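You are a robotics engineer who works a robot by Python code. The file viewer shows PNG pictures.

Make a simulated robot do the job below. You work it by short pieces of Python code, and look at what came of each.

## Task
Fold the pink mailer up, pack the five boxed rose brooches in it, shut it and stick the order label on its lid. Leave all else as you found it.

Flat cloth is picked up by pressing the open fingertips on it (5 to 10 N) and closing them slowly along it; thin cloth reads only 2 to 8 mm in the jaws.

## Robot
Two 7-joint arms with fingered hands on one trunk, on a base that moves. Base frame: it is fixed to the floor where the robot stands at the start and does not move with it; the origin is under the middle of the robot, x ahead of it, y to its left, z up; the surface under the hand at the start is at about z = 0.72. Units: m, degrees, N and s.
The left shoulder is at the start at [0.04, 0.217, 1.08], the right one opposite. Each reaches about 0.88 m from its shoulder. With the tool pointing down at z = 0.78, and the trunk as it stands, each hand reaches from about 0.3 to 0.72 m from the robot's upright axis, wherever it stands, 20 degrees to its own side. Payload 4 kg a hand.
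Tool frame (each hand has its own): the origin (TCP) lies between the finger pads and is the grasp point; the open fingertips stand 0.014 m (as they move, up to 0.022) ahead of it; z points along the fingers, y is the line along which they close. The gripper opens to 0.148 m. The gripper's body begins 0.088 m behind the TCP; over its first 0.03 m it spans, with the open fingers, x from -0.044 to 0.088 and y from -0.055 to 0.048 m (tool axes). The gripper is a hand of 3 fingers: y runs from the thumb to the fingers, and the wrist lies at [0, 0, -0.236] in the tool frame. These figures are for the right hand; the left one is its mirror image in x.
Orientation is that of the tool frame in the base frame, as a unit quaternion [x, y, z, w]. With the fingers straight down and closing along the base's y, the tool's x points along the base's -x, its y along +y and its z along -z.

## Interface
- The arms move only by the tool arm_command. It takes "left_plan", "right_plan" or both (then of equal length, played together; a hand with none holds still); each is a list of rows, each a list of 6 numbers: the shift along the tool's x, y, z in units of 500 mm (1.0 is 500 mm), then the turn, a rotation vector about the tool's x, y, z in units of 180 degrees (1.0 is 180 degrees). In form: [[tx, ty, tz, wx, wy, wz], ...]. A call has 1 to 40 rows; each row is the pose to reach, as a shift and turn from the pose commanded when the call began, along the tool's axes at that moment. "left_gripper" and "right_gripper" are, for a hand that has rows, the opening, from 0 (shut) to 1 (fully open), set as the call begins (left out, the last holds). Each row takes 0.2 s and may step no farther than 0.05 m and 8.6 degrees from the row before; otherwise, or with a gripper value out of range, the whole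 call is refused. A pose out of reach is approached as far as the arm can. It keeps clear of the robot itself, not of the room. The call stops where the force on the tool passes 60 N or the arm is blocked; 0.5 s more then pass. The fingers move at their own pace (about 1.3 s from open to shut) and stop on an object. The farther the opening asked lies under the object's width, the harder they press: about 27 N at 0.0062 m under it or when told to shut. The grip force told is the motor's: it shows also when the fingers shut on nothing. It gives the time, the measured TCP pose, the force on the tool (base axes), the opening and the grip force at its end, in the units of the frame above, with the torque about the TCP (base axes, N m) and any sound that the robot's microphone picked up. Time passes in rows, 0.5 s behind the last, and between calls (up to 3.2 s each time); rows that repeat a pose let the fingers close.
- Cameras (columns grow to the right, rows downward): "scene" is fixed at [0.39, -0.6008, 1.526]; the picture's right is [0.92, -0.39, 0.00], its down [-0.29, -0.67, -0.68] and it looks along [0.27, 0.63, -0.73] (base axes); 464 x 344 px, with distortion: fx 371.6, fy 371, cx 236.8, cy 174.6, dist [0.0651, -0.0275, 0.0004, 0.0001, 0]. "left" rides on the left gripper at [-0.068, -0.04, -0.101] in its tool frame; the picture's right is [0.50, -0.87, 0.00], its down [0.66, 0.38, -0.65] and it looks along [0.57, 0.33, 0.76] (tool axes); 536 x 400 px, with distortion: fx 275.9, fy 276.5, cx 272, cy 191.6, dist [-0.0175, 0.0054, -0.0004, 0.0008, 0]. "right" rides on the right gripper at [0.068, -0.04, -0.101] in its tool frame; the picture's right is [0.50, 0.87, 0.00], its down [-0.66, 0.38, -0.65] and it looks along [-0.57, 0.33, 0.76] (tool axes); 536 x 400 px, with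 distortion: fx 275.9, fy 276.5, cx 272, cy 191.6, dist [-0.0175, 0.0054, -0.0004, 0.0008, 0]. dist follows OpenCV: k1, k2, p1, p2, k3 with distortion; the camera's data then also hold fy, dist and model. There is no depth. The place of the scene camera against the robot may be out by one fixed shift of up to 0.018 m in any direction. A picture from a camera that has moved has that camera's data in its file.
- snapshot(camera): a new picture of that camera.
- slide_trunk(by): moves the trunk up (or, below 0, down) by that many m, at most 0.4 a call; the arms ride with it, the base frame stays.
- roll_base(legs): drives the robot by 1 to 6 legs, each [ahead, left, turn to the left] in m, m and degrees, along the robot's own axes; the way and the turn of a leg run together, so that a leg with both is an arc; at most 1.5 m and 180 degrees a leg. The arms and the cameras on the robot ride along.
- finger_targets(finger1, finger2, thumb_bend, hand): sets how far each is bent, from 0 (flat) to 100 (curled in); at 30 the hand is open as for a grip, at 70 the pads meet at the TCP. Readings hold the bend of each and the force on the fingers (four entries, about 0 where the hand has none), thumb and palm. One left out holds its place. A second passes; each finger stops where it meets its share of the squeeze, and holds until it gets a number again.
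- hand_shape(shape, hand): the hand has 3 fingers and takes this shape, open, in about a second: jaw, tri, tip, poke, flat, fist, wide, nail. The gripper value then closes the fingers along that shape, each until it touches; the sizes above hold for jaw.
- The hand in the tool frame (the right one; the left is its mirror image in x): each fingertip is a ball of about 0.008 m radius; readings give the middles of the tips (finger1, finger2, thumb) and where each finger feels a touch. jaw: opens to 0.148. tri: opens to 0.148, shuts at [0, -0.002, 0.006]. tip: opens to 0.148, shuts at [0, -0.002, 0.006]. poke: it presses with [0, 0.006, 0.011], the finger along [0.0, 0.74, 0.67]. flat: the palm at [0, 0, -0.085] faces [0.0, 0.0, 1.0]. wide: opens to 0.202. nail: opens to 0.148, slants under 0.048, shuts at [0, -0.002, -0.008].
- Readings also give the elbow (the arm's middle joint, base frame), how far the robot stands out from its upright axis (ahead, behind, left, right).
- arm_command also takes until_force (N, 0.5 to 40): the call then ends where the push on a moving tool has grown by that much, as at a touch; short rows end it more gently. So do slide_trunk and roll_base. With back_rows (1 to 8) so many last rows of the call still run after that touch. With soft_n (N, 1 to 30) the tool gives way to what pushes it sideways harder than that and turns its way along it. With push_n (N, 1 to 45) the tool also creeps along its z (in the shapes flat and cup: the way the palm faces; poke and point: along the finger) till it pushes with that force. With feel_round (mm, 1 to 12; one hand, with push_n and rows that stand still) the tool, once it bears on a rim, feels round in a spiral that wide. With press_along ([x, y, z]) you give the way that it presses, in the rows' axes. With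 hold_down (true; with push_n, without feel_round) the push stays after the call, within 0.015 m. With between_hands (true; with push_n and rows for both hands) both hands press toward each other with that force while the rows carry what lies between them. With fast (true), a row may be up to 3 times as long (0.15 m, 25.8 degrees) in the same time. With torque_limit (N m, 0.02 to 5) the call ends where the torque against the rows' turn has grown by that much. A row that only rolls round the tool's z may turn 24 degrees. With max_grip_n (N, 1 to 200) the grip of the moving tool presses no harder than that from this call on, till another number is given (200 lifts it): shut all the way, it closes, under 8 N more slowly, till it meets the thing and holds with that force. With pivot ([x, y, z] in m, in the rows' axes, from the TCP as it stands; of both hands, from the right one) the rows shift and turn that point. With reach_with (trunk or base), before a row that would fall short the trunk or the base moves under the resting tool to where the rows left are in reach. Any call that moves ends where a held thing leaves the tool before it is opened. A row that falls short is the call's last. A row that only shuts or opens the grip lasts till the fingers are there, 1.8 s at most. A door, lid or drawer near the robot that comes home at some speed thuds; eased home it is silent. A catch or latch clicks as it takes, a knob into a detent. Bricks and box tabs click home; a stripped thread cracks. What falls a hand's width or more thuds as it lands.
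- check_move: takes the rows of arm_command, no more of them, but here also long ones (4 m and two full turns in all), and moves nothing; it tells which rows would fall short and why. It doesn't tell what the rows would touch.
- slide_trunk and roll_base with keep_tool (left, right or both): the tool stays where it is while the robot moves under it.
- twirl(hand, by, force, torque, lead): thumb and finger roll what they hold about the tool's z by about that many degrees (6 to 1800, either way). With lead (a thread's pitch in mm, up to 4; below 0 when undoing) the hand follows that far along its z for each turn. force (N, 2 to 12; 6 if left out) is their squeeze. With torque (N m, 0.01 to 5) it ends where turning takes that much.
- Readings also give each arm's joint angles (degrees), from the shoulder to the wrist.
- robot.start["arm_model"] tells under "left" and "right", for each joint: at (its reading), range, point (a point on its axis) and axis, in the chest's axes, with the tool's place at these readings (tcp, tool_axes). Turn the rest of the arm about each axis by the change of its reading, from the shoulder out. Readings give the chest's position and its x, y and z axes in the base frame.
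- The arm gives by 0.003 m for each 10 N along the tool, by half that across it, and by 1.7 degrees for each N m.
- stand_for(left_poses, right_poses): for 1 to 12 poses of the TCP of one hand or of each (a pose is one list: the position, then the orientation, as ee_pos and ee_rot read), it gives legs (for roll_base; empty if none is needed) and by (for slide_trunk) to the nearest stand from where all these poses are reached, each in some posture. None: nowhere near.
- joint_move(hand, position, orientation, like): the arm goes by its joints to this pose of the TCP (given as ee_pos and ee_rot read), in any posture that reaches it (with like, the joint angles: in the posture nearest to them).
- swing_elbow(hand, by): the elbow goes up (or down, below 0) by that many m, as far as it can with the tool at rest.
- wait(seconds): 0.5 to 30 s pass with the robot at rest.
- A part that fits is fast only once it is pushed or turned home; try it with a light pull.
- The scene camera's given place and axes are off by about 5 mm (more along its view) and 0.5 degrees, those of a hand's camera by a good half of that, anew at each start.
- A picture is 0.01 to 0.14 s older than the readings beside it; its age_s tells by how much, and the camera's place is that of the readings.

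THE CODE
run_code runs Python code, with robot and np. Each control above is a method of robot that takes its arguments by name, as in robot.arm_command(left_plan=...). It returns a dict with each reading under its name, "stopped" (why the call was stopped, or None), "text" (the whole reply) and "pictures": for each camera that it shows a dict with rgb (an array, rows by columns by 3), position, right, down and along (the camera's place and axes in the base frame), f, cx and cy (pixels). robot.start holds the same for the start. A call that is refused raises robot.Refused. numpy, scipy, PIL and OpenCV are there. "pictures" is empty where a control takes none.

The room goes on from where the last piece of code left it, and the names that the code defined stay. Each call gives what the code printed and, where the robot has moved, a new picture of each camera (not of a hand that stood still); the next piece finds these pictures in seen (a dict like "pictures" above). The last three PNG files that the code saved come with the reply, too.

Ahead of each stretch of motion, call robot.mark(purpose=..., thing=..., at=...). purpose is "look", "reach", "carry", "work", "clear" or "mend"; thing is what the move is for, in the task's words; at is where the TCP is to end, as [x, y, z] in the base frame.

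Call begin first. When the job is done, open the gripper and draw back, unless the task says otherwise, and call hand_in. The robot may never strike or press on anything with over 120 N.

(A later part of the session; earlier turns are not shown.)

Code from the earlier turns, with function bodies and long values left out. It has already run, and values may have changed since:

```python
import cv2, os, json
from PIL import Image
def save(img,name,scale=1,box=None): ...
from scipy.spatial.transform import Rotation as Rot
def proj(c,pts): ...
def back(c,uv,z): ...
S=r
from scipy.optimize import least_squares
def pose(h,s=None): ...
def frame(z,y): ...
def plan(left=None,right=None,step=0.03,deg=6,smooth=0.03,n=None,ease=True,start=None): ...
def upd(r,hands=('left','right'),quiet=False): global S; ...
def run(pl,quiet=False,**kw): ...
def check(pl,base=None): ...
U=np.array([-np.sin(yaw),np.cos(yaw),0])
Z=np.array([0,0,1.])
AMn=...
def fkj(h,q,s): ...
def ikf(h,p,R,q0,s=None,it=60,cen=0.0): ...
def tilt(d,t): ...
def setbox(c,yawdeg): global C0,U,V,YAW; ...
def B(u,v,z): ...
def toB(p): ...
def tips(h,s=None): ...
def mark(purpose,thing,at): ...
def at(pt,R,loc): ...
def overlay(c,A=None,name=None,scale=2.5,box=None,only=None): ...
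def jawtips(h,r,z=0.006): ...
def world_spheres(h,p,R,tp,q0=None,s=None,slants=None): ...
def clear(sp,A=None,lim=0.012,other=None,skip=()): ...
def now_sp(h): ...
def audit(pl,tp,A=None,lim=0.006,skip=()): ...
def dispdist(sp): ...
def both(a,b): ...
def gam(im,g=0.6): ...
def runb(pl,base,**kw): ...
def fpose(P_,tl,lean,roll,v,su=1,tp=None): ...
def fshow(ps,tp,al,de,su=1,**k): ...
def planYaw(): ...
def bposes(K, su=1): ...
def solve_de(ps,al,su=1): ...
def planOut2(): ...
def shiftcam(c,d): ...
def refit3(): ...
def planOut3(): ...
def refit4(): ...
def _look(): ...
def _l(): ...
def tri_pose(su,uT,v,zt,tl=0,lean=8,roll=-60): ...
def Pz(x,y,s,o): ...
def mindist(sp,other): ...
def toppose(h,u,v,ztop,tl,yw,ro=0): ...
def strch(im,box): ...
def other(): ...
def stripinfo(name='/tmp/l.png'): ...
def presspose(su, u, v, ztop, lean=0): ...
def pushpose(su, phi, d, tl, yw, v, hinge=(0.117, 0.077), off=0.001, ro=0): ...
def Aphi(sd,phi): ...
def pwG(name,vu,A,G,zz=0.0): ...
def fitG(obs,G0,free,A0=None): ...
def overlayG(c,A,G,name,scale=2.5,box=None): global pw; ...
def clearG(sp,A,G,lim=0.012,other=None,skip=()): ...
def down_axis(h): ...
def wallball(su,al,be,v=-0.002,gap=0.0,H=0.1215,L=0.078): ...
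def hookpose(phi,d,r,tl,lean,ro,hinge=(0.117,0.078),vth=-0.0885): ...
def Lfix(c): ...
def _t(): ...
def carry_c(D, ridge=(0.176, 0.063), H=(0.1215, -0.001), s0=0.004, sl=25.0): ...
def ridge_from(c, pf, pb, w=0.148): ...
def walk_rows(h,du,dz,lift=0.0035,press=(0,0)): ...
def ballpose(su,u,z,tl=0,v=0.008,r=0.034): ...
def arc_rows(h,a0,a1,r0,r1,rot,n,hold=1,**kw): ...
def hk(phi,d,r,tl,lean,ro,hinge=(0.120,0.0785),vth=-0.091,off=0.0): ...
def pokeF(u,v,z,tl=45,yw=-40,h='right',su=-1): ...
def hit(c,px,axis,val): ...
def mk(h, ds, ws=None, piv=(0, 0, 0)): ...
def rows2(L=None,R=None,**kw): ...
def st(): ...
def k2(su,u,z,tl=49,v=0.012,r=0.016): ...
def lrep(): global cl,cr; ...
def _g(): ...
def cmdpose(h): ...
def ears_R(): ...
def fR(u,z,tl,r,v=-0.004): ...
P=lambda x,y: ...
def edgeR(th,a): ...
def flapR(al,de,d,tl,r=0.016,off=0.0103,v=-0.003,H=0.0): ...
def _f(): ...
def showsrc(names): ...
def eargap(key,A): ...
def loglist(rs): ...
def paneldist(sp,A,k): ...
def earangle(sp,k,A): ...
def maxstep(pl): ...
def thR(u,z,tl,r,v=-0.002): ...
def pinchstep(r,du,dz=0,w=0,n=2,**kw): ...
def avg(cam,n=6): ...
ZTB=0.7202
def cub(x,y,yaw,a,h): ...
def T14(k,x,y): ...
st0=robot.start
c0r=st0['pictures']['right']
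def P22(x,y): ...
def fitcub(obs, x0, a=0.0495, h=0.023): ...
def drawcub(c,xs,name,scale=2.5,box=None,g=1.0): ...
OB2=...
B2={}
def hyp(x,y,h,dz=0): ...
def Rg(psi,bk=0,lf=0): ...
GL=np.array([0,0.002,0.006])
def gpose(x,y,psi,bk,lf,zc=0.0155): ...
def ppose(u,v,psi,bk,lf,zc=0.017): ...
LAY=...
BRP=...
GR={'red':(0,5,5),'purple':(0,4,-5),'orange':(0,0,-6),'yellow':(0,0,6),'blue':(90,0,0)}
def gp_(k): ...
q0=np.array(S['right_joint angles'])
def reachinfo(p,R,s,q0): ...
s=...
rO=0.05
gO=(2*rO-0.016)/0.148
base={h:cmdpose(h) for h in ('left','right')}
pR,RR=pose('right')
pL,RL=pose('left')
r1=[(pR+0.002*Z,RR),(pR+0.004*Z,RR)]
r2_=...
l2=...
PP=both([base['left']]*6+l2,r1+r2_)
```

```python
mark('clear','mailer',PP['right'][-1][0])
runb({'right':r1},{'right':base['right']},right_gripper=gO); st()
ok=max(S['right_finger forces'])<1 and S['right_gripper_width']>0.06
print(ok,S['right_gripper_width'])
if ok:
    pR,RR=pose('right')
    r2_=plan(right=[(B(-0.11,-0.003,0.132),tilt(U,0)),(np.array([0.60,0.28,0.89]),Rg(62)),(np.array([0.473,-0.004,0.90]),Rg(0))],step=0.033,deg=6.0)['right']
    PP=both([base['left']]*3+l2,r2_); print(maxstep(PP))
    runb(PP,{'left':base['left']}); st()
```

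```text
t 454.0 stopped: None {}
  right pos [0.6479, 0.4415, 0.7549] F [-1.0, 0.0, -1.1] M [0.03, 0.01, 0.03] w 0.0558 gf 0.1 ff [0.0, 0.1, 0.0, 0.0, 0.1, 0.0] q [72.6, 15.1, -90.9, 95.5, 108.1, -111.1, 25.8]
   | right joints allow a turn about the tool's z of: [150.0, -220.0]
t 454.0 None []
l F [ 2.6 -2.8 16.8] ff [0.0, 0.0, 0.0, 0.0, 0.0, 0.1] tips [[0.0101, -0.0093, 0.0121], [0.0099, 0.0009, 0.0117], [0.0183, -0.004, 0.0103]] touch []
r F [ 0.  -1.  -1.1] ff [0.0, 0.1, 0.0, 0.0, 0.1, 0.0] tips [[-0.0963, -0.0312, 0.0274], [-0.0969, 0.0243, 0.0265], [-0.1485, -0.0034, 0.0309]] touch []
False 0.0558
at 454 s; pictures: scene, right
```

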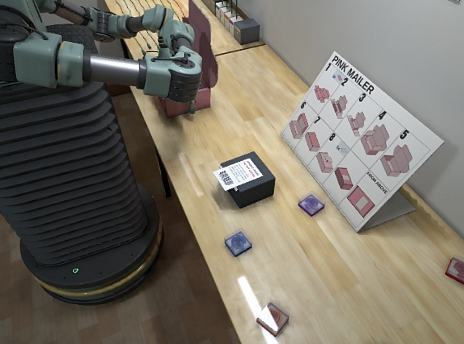

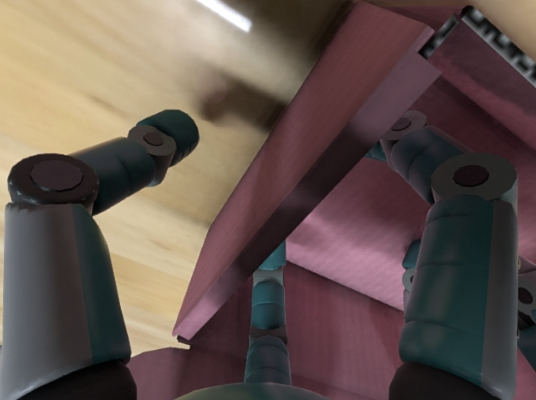

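```python
r2_=plan(right=[(B(-0.11,-0.003,0.132),tilt(U,0)),(np.array([0.60,0.28,0.89]),Rg(62)),(np.array([0.473,-0.004,0.90]),Rg(0))],step=0.033,deg=6.0)['right']
PP=both([base['left']]*3+l2,r2_); print(maxstep(PP))
runb(PP,{'left':base['left']},right_gripper=gO); st(); print(S['right_fingertips'])
```

```text
{'left': (np.float64(0.0266), np.float64(5.22)), 'right': (np.float64(0.0419), np.float64(7.8))}
t 459.1 stopped: None {}
  left pos [0.5764, 0.624, 0.8984] F [-0.3, 0.0, -0.2] M [0.01, 0.03, 0.01] w 0.0001 gf 26.5 ff [0.0, 0.0, 0.1, 0.0, 0.0, 0.1] q [77.5, 37.4, -72.3, 126.9, 136.5, -132.0, 47.1]
  right pos [0.471, -0.0027, 0.899] F [-0.4, -1.0, 0.3] M [0.0, -0.03, 0.0] w 0.0837 gf 0.1 ff [0.0, 0.0, 0.0, 0.1, 0.0, 0.0] q [92.3, 97.9, -89.9, 126.1, 127.9, -112.1, 64.8]
   | left joints allow a turn about the tool's z of: [240.0, -170.0]
   | right joints allow a turn about the tool's z of: [110.0, -240.0]
t 459.1 None []
l F [ 0.  -0.3 -0.2] ff [0.0, 0.0, 0.1, 0.0, 0.0, 0.1] tips [[0.0655, -0.0781, 0.1711], [0.0674, -0.0677, 0.1702], [0.0752, -0.0734, 0.171]] touch []
r F [-1.  -0.4  0.3] ff [0.0, 0.0, 0.0, 0.1, 0.0, 0.0] tips [[-0.5124, -0.1595, 0.1716], [-0.5992, -0.16, 0.1708], [-0.555, -0.235, 0.1707]] touch []
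[[0.0437, 0.0247, 0.0056], [-0.0431, 0.0255, 0.006], [0.0, -0.0502, 0.0063]]
at 459 s; pictures: scene, right, left
```

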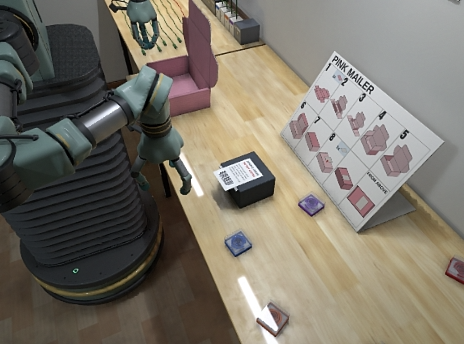

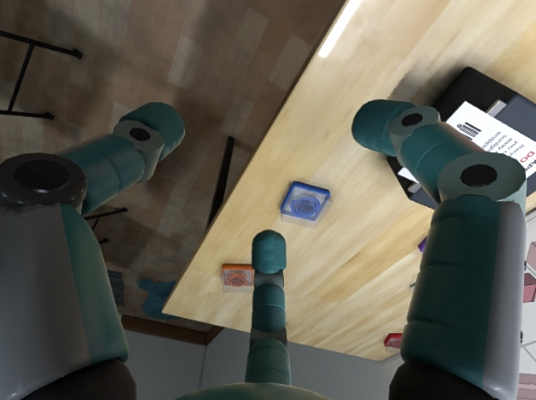

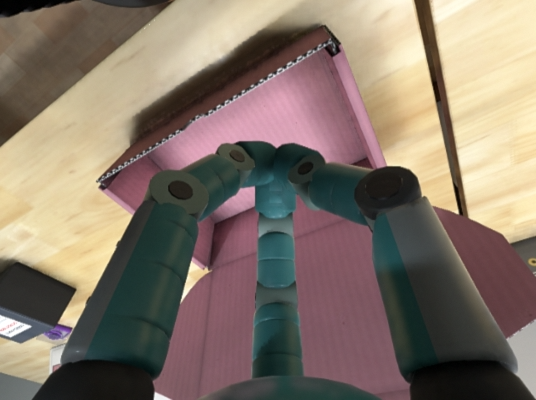

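```python
cr=avg('right',3); cs=avg('scene'); cl=Lfix(avg('left',3)); CR1=cr; CL1=cl
save(gam(cr['rgb'],0.55),'r.png',2.5)
print(back(cr,[(80,54),(52,116),(126,210),(106,240),(233,138),(160,285)],0.0).round(2))
overlay(dict(cs,rgb=gam(cs['rgb'],0.8)),None,'s.png',6,(100,0,300,190),only=['F','SR','SL','Bk','Lid','T','DR','DL'])
overlay(dict(cl,rgb=gam(cl['rgb'],0.8)),None,'l.png',2.5,only=['F','SR','SL','Bk','Lid','T','DR','DL'])
```

```text
[[-0.   -0.47  0.  ]
 [-0.08 -0.77  0.  ]
 [ 0.28 -1.15  0.  ]
 [ 0.22 -1.45  0.  ]
 [ 0.58 -0.51  0.  ]
 [ 0.62 -1.77  0.  ]]
at 459 s; pictures: r.png, s.png, l.png
```

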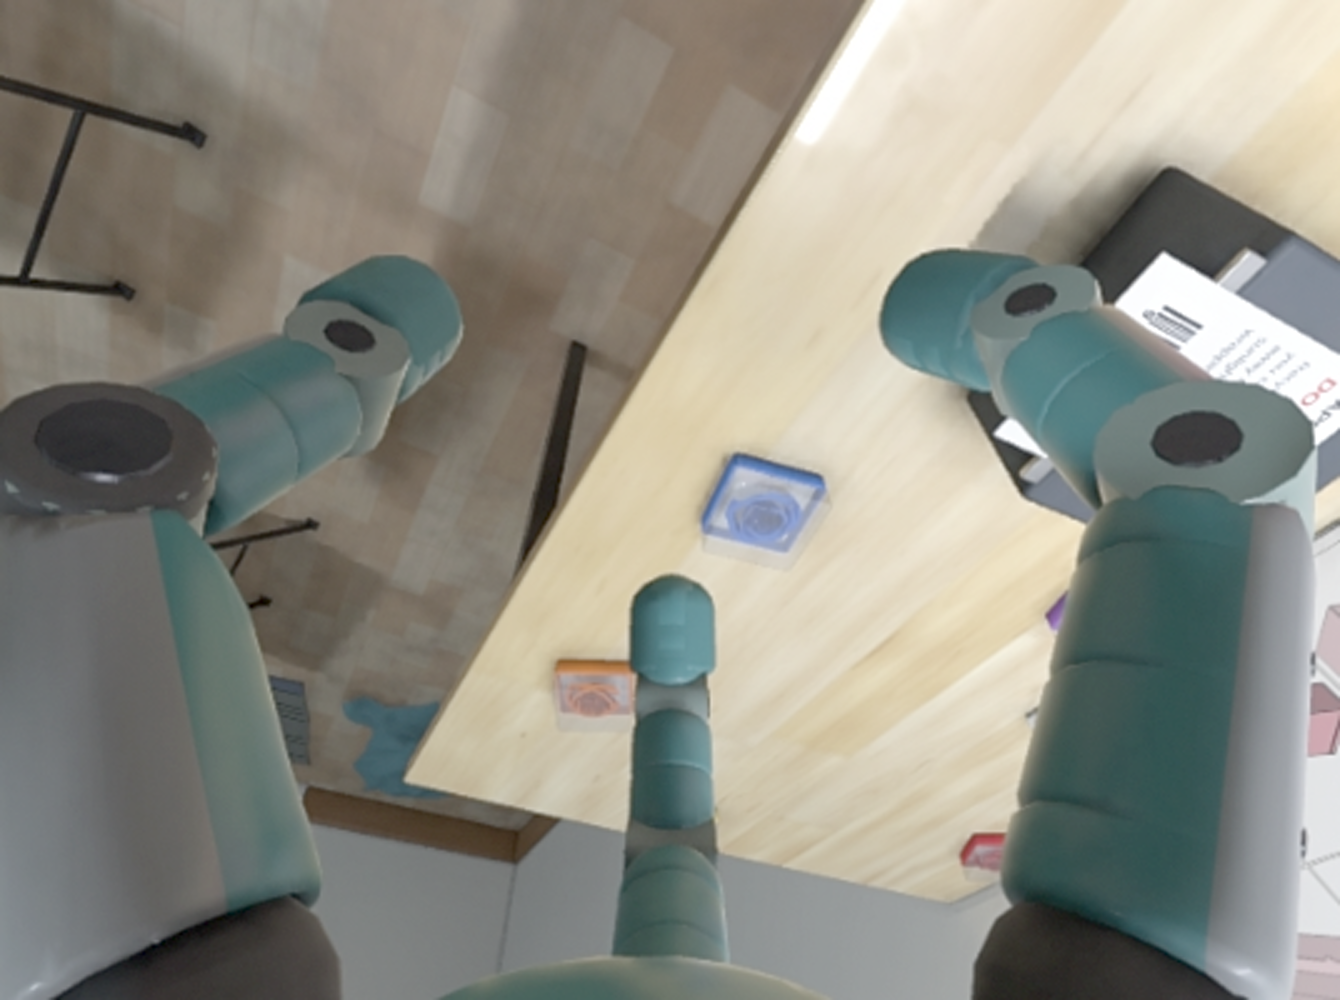

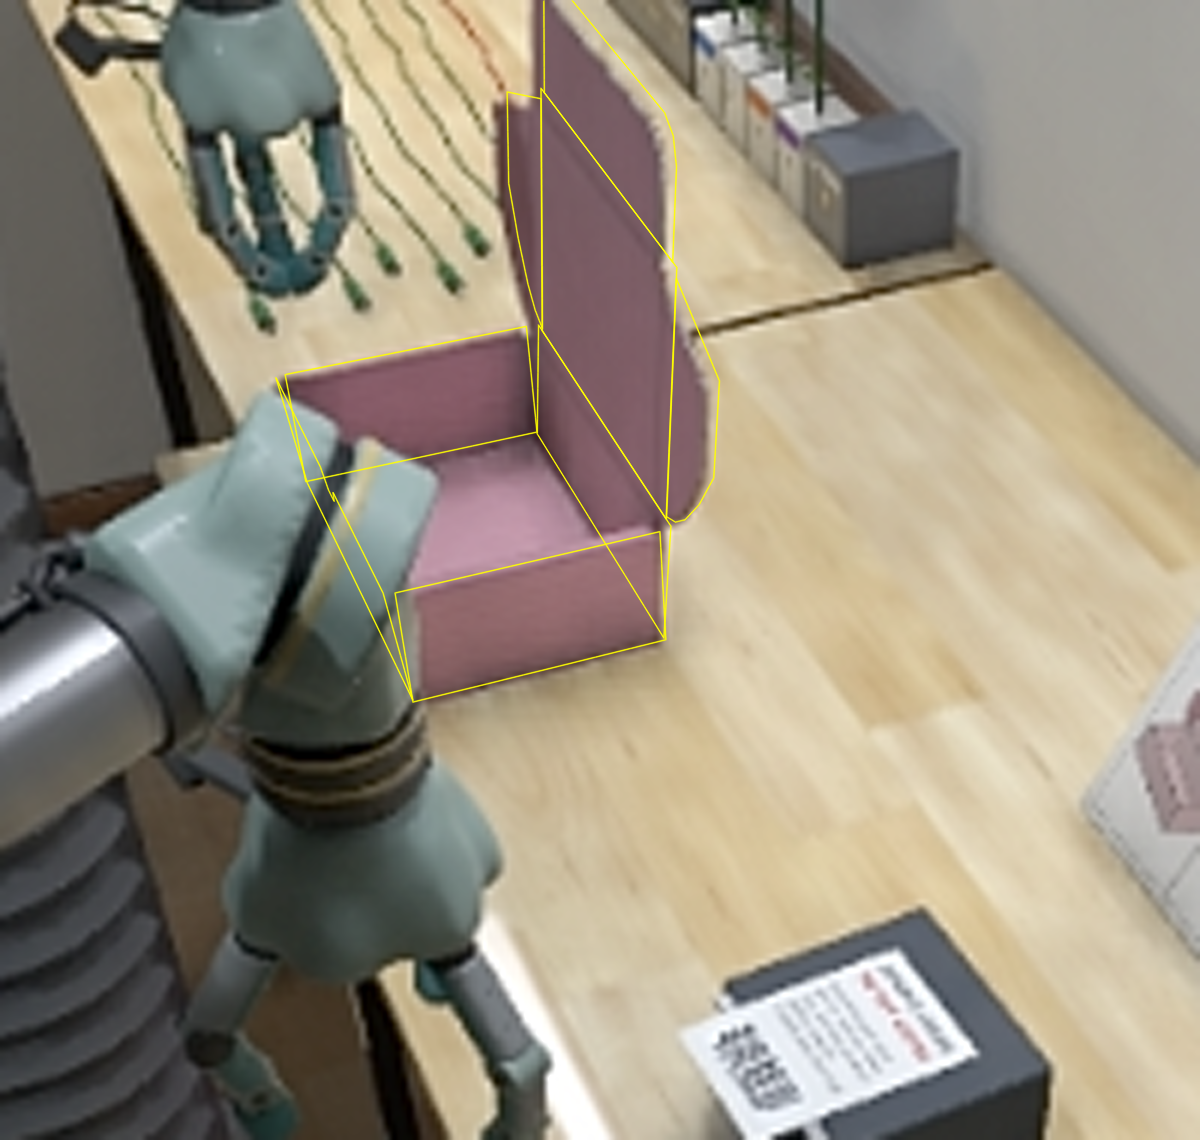

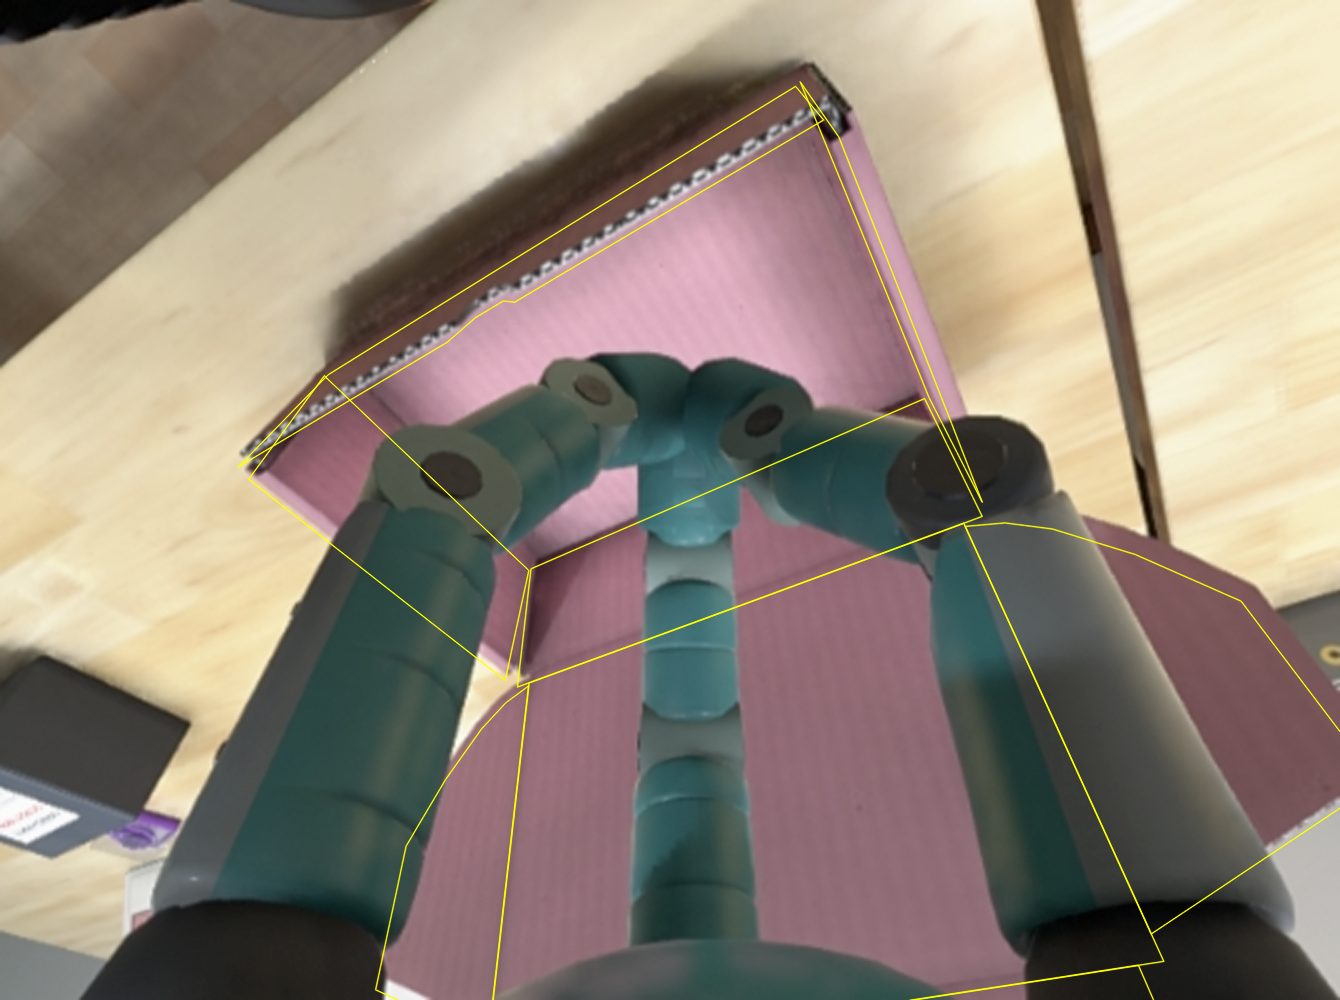

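```python
f1=back(cr,[P(200,138)],0.0)[0]; f2=back(cr,[P(128,292)],0.0)[0]; print(f1.round(3),f2.round(3))
print((proj(cr,[f1+[0,0,z] for z in (0,0.1,0.2,0.3,0.4)])*2.5).round(0).tolist())
print((proj(cr,[f2+[0,0,z] for z in (0,0.1,0.2,0.3,0.4)])*2.5).round(0).tolist())
for z in (0.1,0.15,0.2,0.25,0.3): print(z,back(cr,[P(82,107),P(24,281)],z).round(3).tolist())
GR['red']=(0,7,5)
for stand in ((0.22,-0.19,55,0),(0.22,-0.19,55,-0.05),(0.22,-0.19,60,-0.05),(0.22,-0.21,60,-0.05)):
    print(stand,np.hypot(stand[0]-f1[0],stand[1]-f1[1]).round(3),reachinfo(*gp_('red'),hyp(*stand),np.array(S['right_joint angles'])))
```

```text
[-0.005 -0.473  0.   ] [-0.08  -0.771  0.   ]
[[199.0, 137.0], [157.0, 159.0], [106.0, 186.0], [44.0, 218.0], [-33.0, 258.0]]
[[127.0, 291.0], [85.0, 322.0], [37.0, 358.0], [-20.0, 400.0], [-89.0, 450.0]]
0.1 [[-0.087, -0.451, 0.1], [-0.157, -0.741, 0.1]]
0.15 [[-0.058, -0.422, 0.15], [-0.124, -0.696, 0.15]]
0.2 [[-0.03, -0.394, 0.2], [-0.092, -0.651, 0.2]]
0.25 [[-0.001, -0.365, 0.25], [-0.059, -0.606, 0.25]]
0.3 [[0.028, -0.336, 0.3], [-0.026, -0.562, 0.3]]
(0.22, -0.19, 55, 0) 0.361 e=0.0000 d=0.626 q=[51.0, 79.0, -77.0, 40.0, 122.0, -71.0, 4.0] elbow [ 0.75 -0.42  1.07]
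(0.22, -0.19, 55, -0.05) 0.361 e=0.0000 d=0.615 q=[63.0, 83.0, -83.0, 47.0, 120.0, -77.0, 10.0] elbow [ 0.75 -0.44  1.05]
(0.22, -0.19, 60, -0.05) 0.361 e=0.0000 d=0.611 q=[65.0, 91.0, -94.0, 49.0, 126.0, -72.0, 6.0] elbow [ 0.75 -0.43  1.06]
(0.22, -0.21, 60, -0.05) 0.346 e=0.0000 d=0.608 q=[65.0, 90.0, -92.0, 51.0, 124.0, -73.0, 10.0] elbow [ 0.76 -0.44  1.06]
at 459 s; pictures: none, as the robot has not moved
```

```python
def leg_to(x,y,h):
    x0,y0,h0=S['robot x, y, heading']; a=np.radians(h0); th=np.radians(h-h0)
    d=np.array([[np.cos(a),np.sin(a)],[-np.sin(a),np.cos(a)]])@[x-x0,y-y0]
    M=np.eye(2) if abs(th)<1e-4 else np.array([[np.sin(th),-(1-np.cos(th))],[1-np.cos(th),np.sin(th)]])/th
    v=np.linalg.solve(M,d); return [float(v[0]),float(v[1]),float(h-h0)]
def ride(p,x,y,h):
    x0,y0,h0=S['robot x, y, heading']; return np.array([x,y,0])+Rot.from_euler('z',h-h0,degrees=True).apply(np.array(p)-[x0,y0,0])
lg=leg_to(0.215,-0.19,55); print(lg,ride(pose('right')[0],0.215,-0.19,55),ride(pose('left')[0],0.215,-0.19,55))
mark('reach','red boxed rose brooch',ride(pose('right')[0],0.215,-0.19,55))
upd(robot.roll_base(legs=[lg])); print(S['robot x, y, heading'],S['chest position'],other())
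```

```text
[-0.2974435298557219, -0.6252669276556327, 55.4] [ 0.7662 -0.233   0.899 ] [0.3102 0.2096 0.8984]
t 463.0 stopped: None {}
  left pos [0.3121, 0.2188, 0.8967] F [-0.1, 0.5, 0.3] M [-0.01, -0.02, 0.02] w 0.0001 gf 27.0 ff [0.0, 0.0, 0.0, 0.0, 0.1, 0.0] q [77.4, 37.5, -72.2, 126.9, 136.5, -132.1, 47.0]
  right pos [0.7709, -0.2172, 0.9] F [0.0, 0.6, 0.9] M [-0.02, 0.01, 0.0] w 0.0837 gf 0.1 ff [0.1, 0.1, 0.0, 0.0, 0.0, 0.0] q [92.3, 97.7, -89.8, 126.2, 128.0, -112.3, 65.0]
   | cut short: leg 1
[0.2213, -0.1851, 55.4] [0.2217, -0.18, 1.1266] ['cut short: leg 1']
at 463 s; pictures: scene, right, left
```

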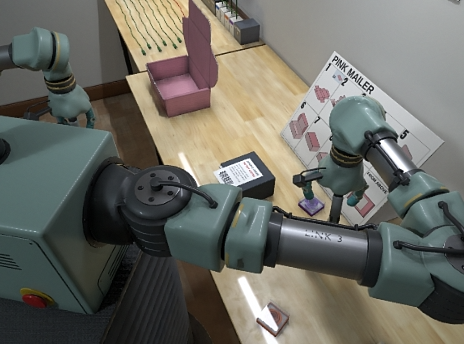

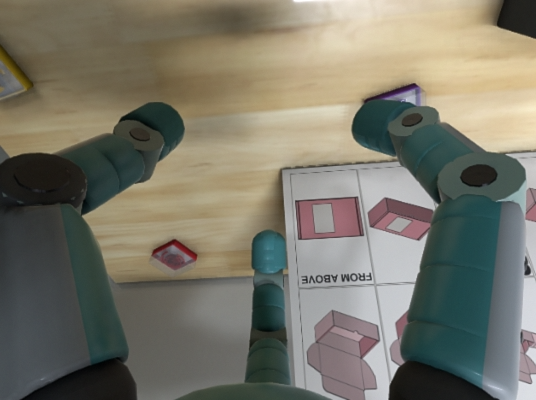

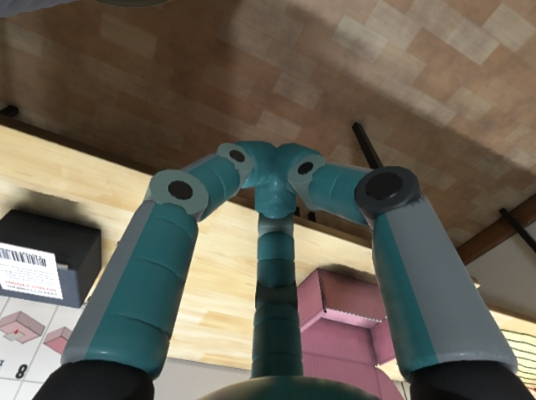

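```python
print(S['text'])
cs2=avg('scene'); d=np.abs(cs2['rgb'].astype(int)-cs['rgb'].astype(int)).max(2)
Image.fromarray(cv2.resize(np.clip(d*4,0,255).astype(np.uint8),None,fx=2.5,fy=2.5)).save('d.png'); save(gam(cs2['rgb'],0.6),'s.png',3)
cr=avg('right',3); drawcub(cr,[BRP['red']],'r.png',8,(120,205,240,305))
```

```text
t: 463.0
left_ee_pos: [0.3121, 0.2188, 0.8967]
left_ee_rot: [0.88, 0.476, -0.006, -0.004]
left_force: [-0.1, 0.5, 0.3]
left_moment: [-0.01, -0.02, 0.02]
left_gripper_width: 0.0001
left_gripper_force: 27.0
left_shape: jaw
left_bend: [71.0, 71.0, 71.0]
left_finger forces: [0.0, 0.0, 0.0, 0.0, 0.1, 0.0]
left_fingertips: [[-0.0052, 0.0043, 0.0053], [0.0052, 0.0025, 0.0061], [-0.0005, -0.0054, 0.0055]]
left_joint angles: [77.4, 37.5, -72.2, 126.9, 136.5, -132.1, 47.0]
left_elbow: [0.0663, 0.3339, 1.069]
right_ee_pos: [0.7709, -0.2172, 0.9]
right_ee_rot: [0.294, 0.956, 0.0, -0.001]
right_force: [0.0, 0.6, 0.9]
right_moment: [-0.02, 0.01, 0.0]
right_gripper_width: 0.0837
right_gripper_force: 0.1
right_shape: jaw
right_bend: [47.0, 47.0, 47.0]
right_finger forces: [0.1, 0.1, 0.0, 0.0, 0.0, 0.0]
right_fingertips: [[0.0437, 0.0247, 0.0056], [-0.0431, 0.0255, 0.006], [0.0, -0.0502, 0.0063]]
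right_joint angles: [92.3, 97.7, -89.8, 126.2, 128.0, -112.3, 65.0]
right_elbow: [0.7128, -0.4966, 1.1257]
trunk travel left (down, up): [-0.297, 0.208]
robot x, y, heading: [0.2213, -0.1851, 55.4]
stands out: [0.448, 0.276, 0.487, 0.648]
chest position: [0.2217, -0.18, 1.1266]
chest axes: [[0.5628, 0.8266, -0.0037], [-0.8266, 0.5628, 0.0001], [0.0022, 0.003, 1.0]]
cut short: leg 1
at 463 s; pictures: d.png, s.png, r.png
```

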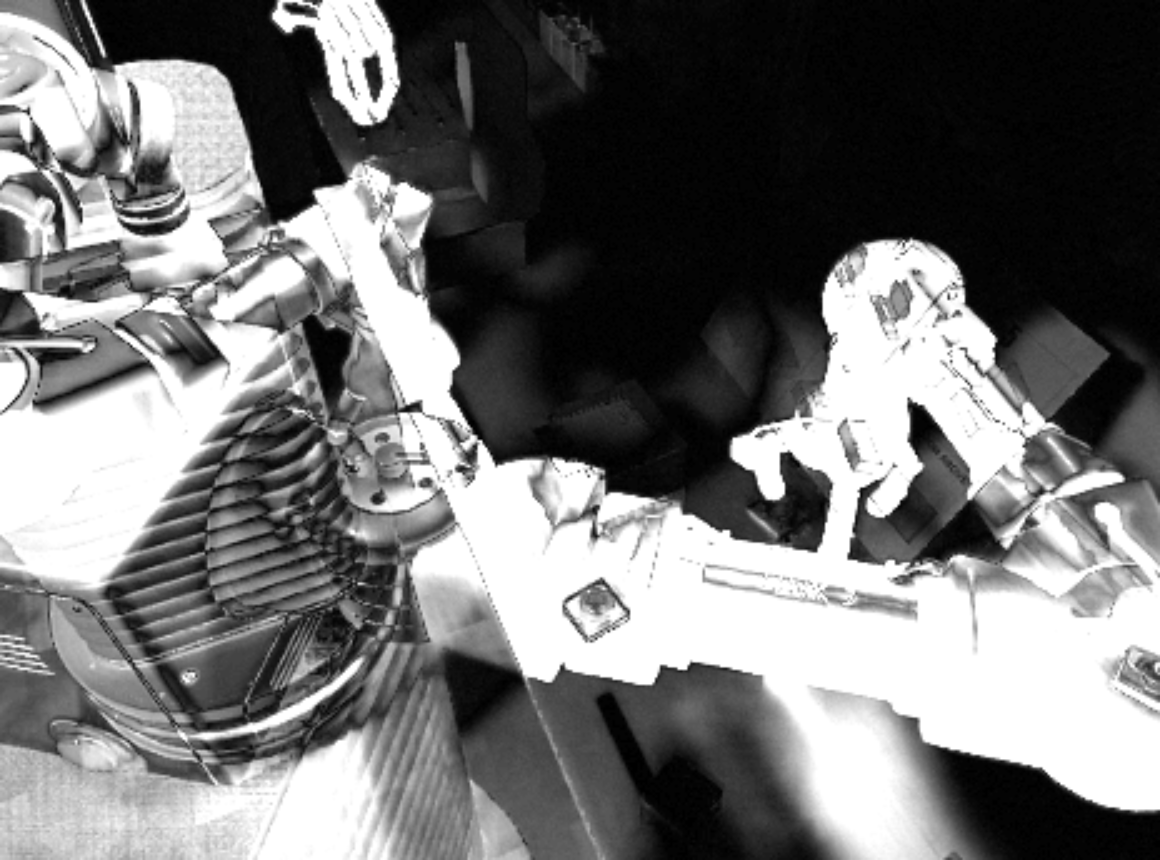

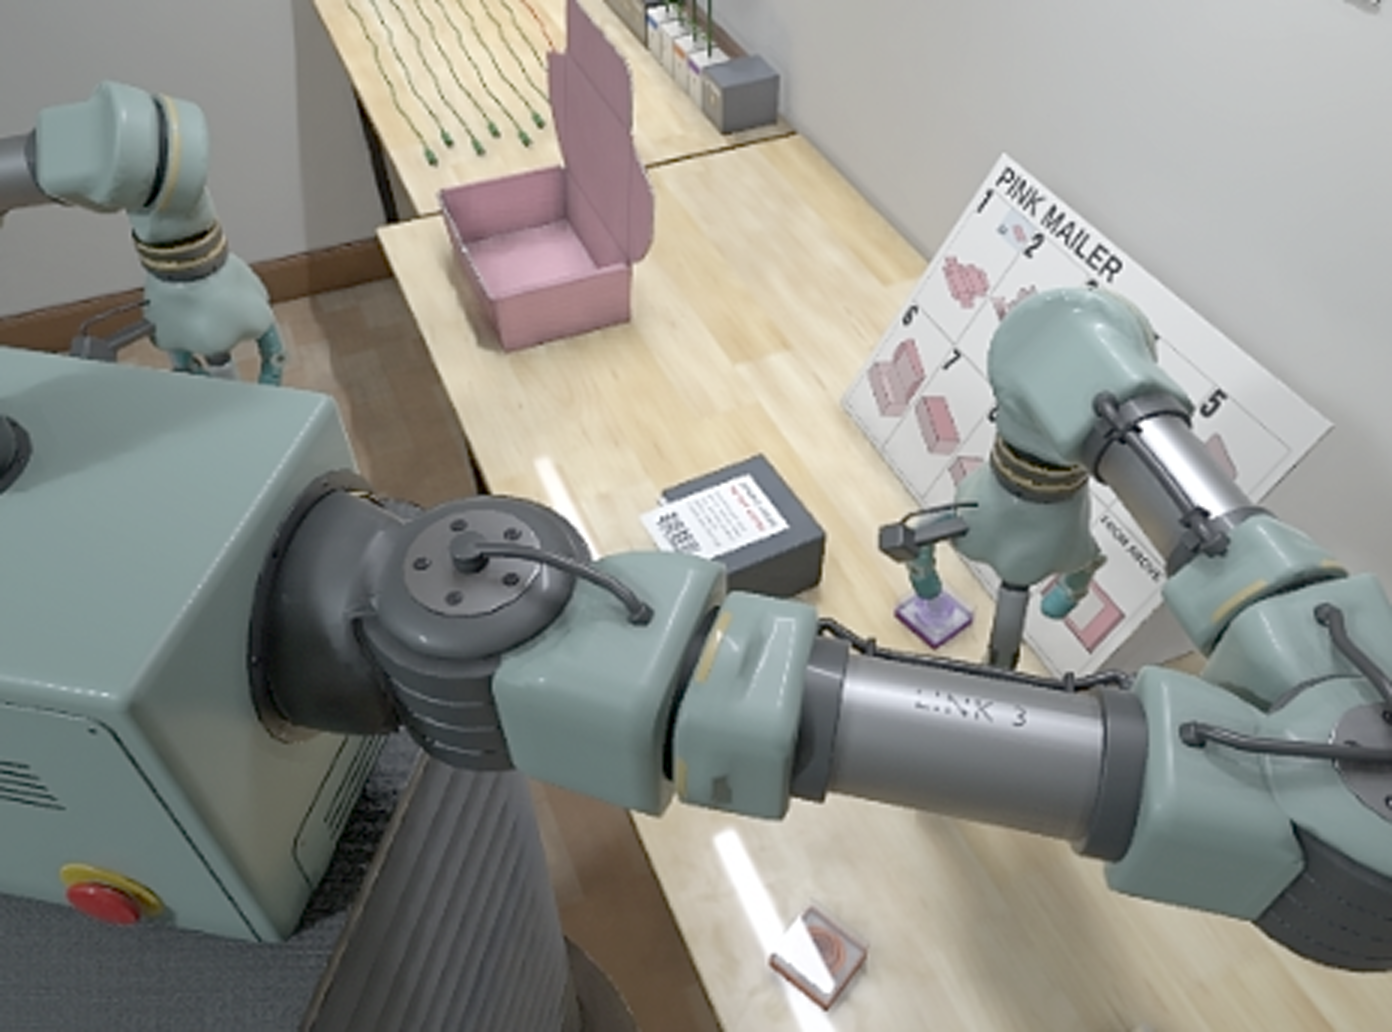

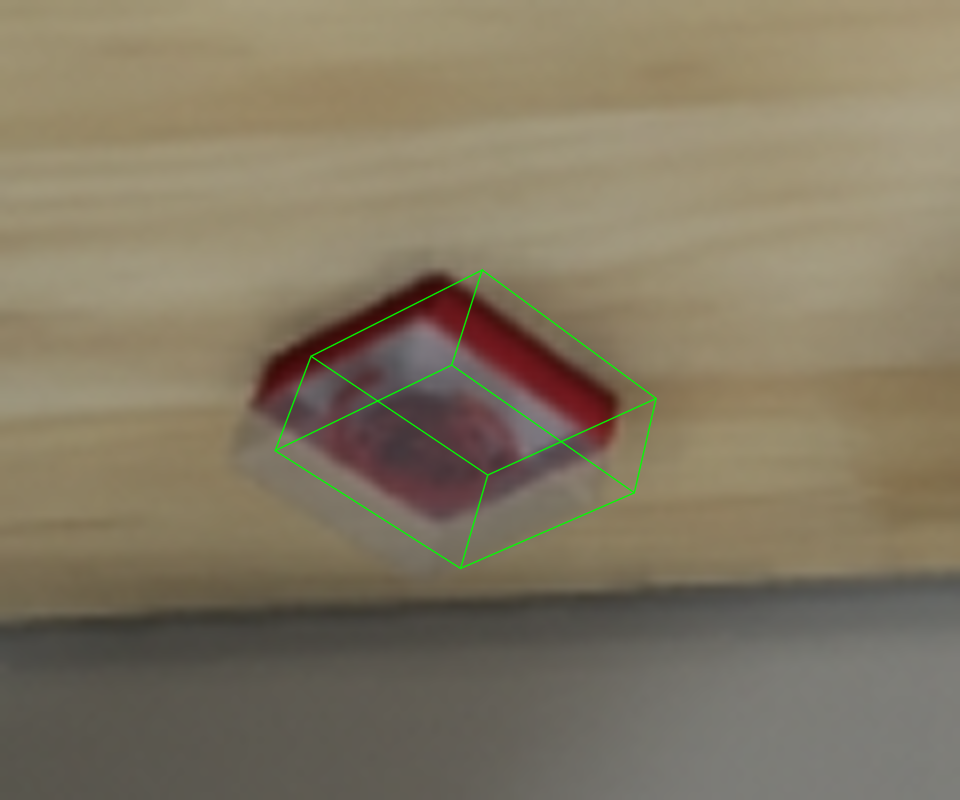

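```python
Q=lambda x,y:Pz(x,y,8,(120,205))
xr,res=fitcub([(cr,Q(437,271),0),(cr,Q(620,398),0),(cr,Q(268,357),0),(cr,Q(232,455),1),(cr,Q(420,572),1)],BRP['red']); print(xr.round(4),res)
print('card corner',back(cr,[(281,168)],ZTB).round(4),back(cs,[Pz(1075,695,3,(0,0))],ZTB).round(4),'wall',back(cr,[Q(0,625),Q(950,577)],ZTB).round(3))
BRP['red']=tuple(xr)
pg,Rq=gp_('red')
PP=plan(right=[(np.array([0.90,-0.345,0.86]),Rg(42,4,3)),(pg-Rq.apply([0,0,0.05]),Rq)],step=0.032,deg=6); print(len(PP['right']),maxstep(PP)); check(PP)
def carddist(sp):
    W,r=sp[1],sp[2]; a=np.array([0.887,0.72]); b=np.array([1.035,0.985]); q=W[:,[0,2]]; t=np.clip(((q-a)@(b-a))/((b-a)@(b-a)),0,1)
    d=np.hypot(np.linalg.norm(q-a-t[:,None]*(b-a),axis=1),np.maximum(0,np.maximum(-0.21-W[:,1],W[:,1]-0.21)))-r; i=d.argmin(); return round(d[i],3),sp[0][i]
def walldist(sp): d=1.122-sp[1][:,0]-sp[2]; i=d.argmin(); return round(d[i],3),sp[0][i]
def sweep(pl,h='right',r=0.05,A=None,lim=0.01,skip=('base','table','FL','FR','BL','BR'),verbose=True):
    q=np.array(S[h+'_joint angles']); worst={}
    for i,(p,R) in enumerate(pl[h]):
        sp=world_spheres(h,p,R,jawtips(h,r),q); q=sp[3]
        for k,f in (('card',carddist),('wall',walldist),('disp',dispdist)):
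            d,n=f(sp)
            if d<worst.get(k,(9,))[0]: worst[k]=(round(float(d),3),n,i)
        t=clear(sp,A,lim,other=now_sp('left' if h=='right' else 'right'),skip=skip)
        if t and verbose: print('  ',i,t)
    print(worst,'q end',q.round(0).tolist())
sweep({'right':PP['right']+[(pg,Rq)]})
```

```text
[ 1.0541 -0.4006 29.9978] [ 0.1  0.1 -0.6  0.1  0.3  0.2  0.1 -0.2  0.2 -0.3]
card corner [[ 0.8964 -0.2172  0.7202]] [[ 0.9017 -0.2069  0.7202]] wall [[ 1.14  -0.534  0.72 ]
 [ 1.134 -0.307  0.72 ]]
12 {'right': (np.float64(0.0393), np.float64(3.09))}
every row is in reach
right fingertips at the last pose, as now bent (base frame): [[1.046, -0.351, 0.783], [1.089, -0.426, 0.791], [1.004, -0.427, 0.778]]
{'card': (0.086, 'f1-prox', 7), 'wall': (0.011, 'f2-prox', 12), 'disp': (0.168, 'f1-tip', 0)} q end [79.0, 79.0, -126.0, 39.0, 142.0, -62.0, -6.0]
at 463 s; pictures: scene
```

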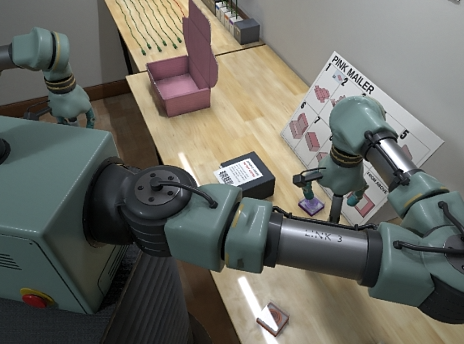

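```python
mark('reach','red boxed rose brooch',pg)
run(PP,quiet=True); st(); print(pose('right')[0],PP['right'][-1][0].round(4))
cr=avg('right',3); drawcub(cr,[BRP['red']],'r.png',5,(150,60,400,260))
```

```text
t 466.1 None []
l F [-0.1 -0.6 -0.1] ff [0.0, 0.0, 0.0, 0.0, 0.0, 0.1] tips [[-0.3409, -0.3406, 0.1701], [-0.3322, -0.3351, 0.1689], [-0.3315, -0.3461, 0.17]] touch []
r F [0.1 0.1 0. ] ff [0.0, 0.1, 0.0, 0.0, 0.0, 0.1] tips [[-0.9114, 0.3874, 0.0613], [-0.9864, 0.4305, 0.0683], [-0.9864, 0.3444, 0.0552]] touch []
[ 1.0467 -0.4024  0.7895] [ 1.0441 -0.4008  0.7908]
at 466 s; pictures: scene, right, r.png
```

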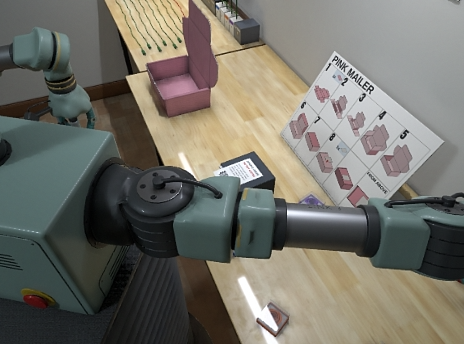

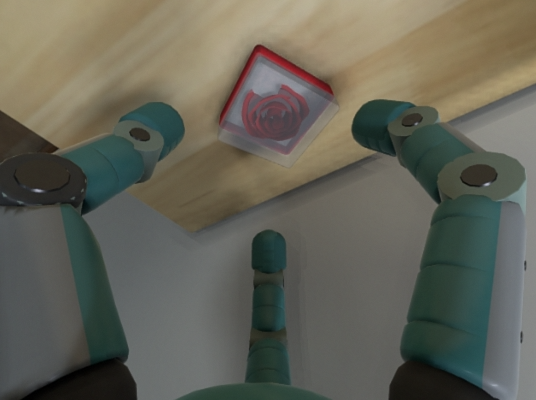

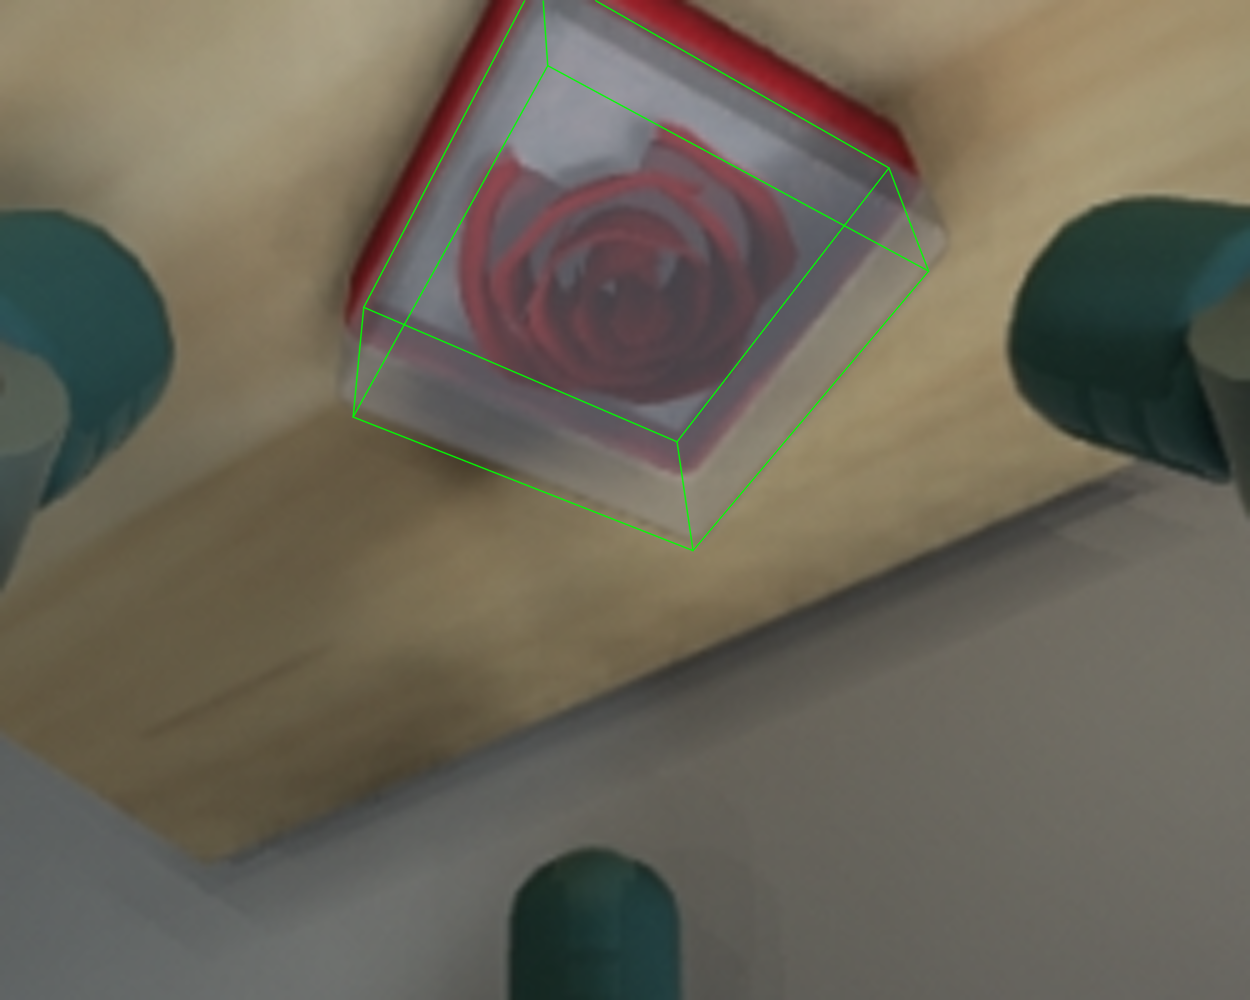

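```python
Q5=lambda x,y:Pz(x,y,5,(150,60))
save(gam(cr['rgb'],0.7),'r.png',8,(200,30,350,180))
ob=[(np.array([258,42.]),0),(Q5(897,120),0),(Q5(350,285),0),(Q5(952,235),1),(Q5(693,547),1),(Q5(336,398),1)]
def fitfull(c,ob,x0,free):
    x0=np.array(list(x0)+[0.0495,0.023,0.0])[:6]
    idx=[(4 if t else 0)+np.linalg.norm(proj(c,cub(*x0[:5])[4:] if t else cub(*x0[:5])[:4])-px,axis=1).argmin() for px,t in ob]
    def full(v): x=x0.copy(); x[free]=v; return x
    o=least_squares(lambda v:np.concatenate([proj(c,cub(*full(v)[:5])[i]+full(v)[5]*Z)[0]-px for (px,t),i in zip(ob,idx)]),x0[free]); return full(o.x).round(4),o.fun.round(1)
print(fitfull(cr,ob,BRP['red'],[0,1,2,3,4])); print(fitfull(cr,ob,BRP['red'],[0,1,2,4,5]))
print((proj(cr,tips('right'))).round(1), (5*(proj(cr,tips('right'))-[150,60])).round(0))
```

```text
(array([ 1.0497, -0.3982, 30.2683,  0.0511,  0.0253,  0.    ]), array([-1.7, -0.1,  1.2,  1.3, -0. , -1.4, -0.4,  0.9,  1.1, -1.2,  0.1,
        0.3]))
(array([ 1.047 , -0.3971, 30.2683,  0.0495,  0.0245,  0.005 ]), array([-1.7, -0.1,  1.2,  1.3, -0. , -1.4, -0.4,  0.9,  1.1, -1.2,  0.1,
        0.3]))
[[375.6 123. ]
 [272.9 238.9]
 [169.  123. ]] [[1128.  315.]
 [ 615.  895.]
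 [  95.  315.]]
at 466 s; pictures: r.png
```

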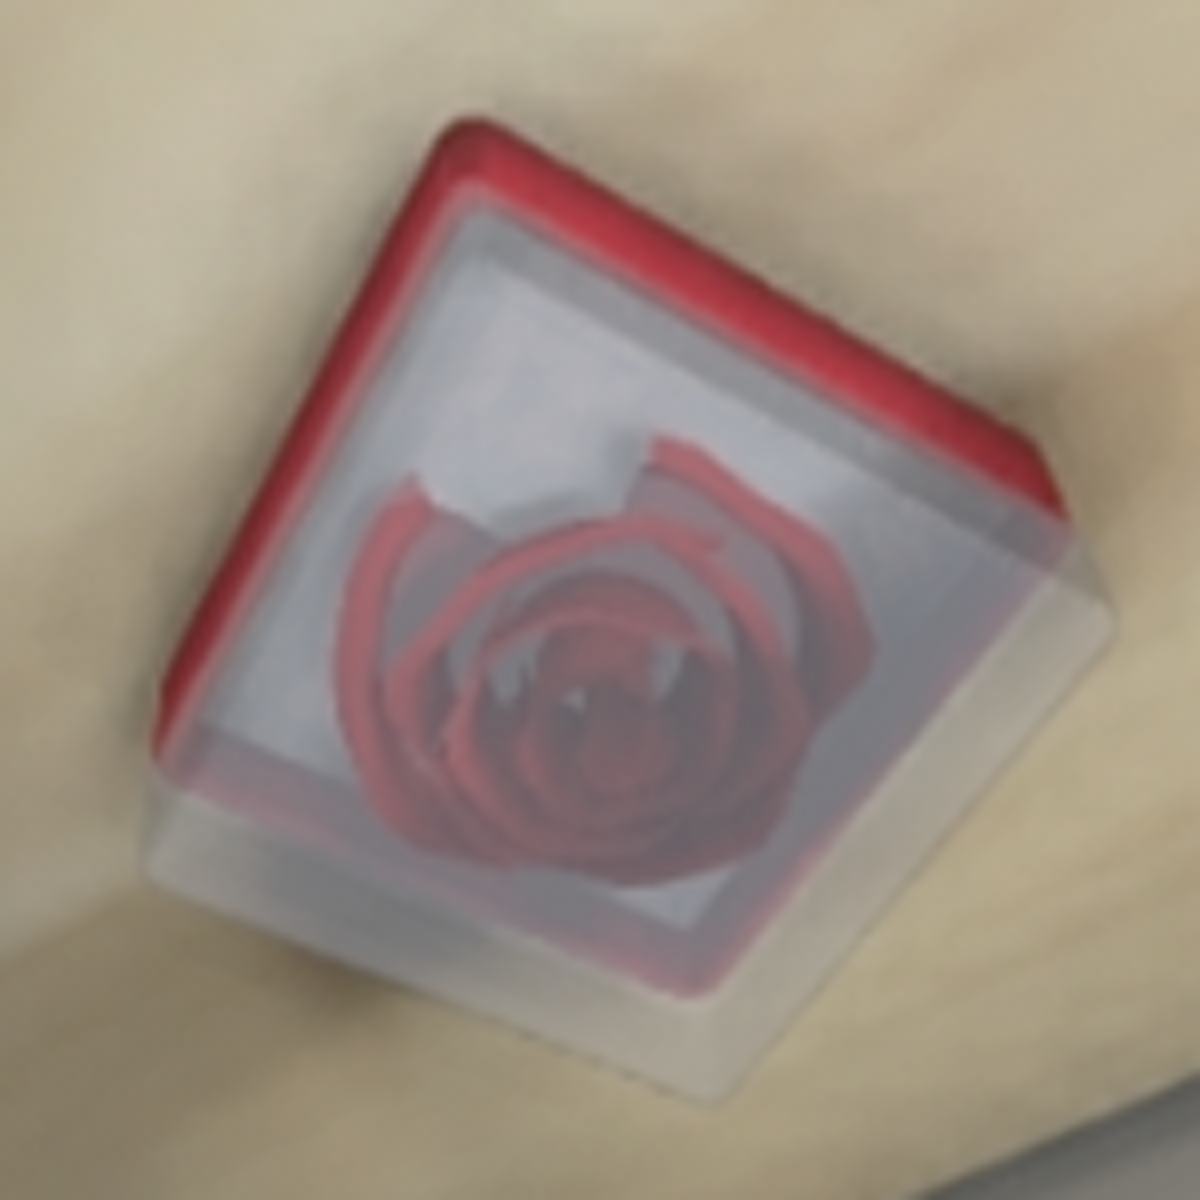

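```python
def Rfix(c):
    c=dict(c); c['cx']=c['cx']-4.0; return c
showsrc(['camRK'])
print(fitfull(Rfix(cr),ob,BRP['red'],[0,1,2,3,4]))
BRP['red']=(1.050,-0.3955,30.3)
pg,Rq=gpose(*BRP['red'],7,5,zc=0.0185)
PP=plan(right=[(pg,Rq)],step=0.014,deg=4); PP['right']+=[PP['right'][-1]]
run(PP,quiet=True); st()
if abs(S['right_force'][2])<6 and max(S['right_finger forces'])<2:
    upd(robot.arm_command(right_plan=[[0]*6],right_gripper=0.0,max_grip_n=12),('right',)); st(); print(S['right_fingertips'])
```

```text
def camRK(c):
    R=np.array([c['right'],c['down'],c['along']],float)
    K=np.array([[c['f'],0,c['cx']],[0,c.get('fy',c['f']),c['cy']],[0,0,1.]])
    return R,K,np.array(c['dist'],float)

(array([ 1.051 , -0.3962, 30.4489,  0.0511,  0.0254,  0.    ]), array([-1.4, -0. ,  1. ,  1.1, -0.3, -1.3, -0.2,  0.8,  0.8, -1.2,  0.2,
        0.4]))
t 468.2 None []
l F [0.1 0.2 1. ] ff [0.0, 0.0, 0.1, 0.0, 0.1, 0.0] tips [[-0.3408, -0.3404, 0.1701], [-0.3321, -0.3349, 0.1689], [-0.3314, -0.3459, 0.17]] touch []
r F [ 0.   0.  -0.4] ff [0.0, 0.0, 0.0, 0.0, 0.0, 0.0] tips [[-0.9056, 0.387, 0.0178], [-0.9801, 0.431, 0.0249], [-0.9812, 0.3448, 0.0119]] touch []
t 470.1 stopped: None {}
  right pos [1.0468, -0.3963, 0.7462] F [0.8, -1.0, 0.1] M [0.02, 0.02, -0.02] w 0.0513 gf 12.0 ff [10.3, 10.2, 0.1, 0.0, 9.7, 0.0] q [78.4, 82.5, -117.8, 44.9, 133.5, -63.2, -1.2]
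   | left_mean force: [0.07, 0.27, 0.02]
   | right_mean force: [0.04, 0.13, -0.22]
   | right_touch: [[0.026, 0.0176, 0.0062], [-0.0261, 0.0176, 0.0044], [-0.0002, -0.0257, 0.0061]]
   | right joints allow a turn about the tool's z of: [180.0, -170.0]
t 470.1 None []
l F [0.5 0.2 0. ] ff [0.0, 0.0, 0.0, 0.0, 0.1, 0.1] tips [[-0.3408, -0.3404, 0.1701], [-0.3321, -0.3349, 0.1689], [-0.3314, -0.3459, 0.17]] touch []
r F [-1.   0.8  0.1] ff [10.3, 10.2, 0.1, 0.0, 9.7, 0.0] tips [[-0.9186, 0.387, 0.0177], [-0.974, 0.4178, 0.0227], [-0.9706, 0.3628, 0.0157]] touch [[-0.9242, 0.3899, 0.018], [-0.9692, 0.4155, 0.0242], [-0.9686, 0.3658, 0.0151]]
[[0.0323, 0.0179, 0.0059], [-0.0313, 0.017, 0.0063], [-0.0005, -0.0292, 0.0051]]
at 470 s; pictures: scene, right
```

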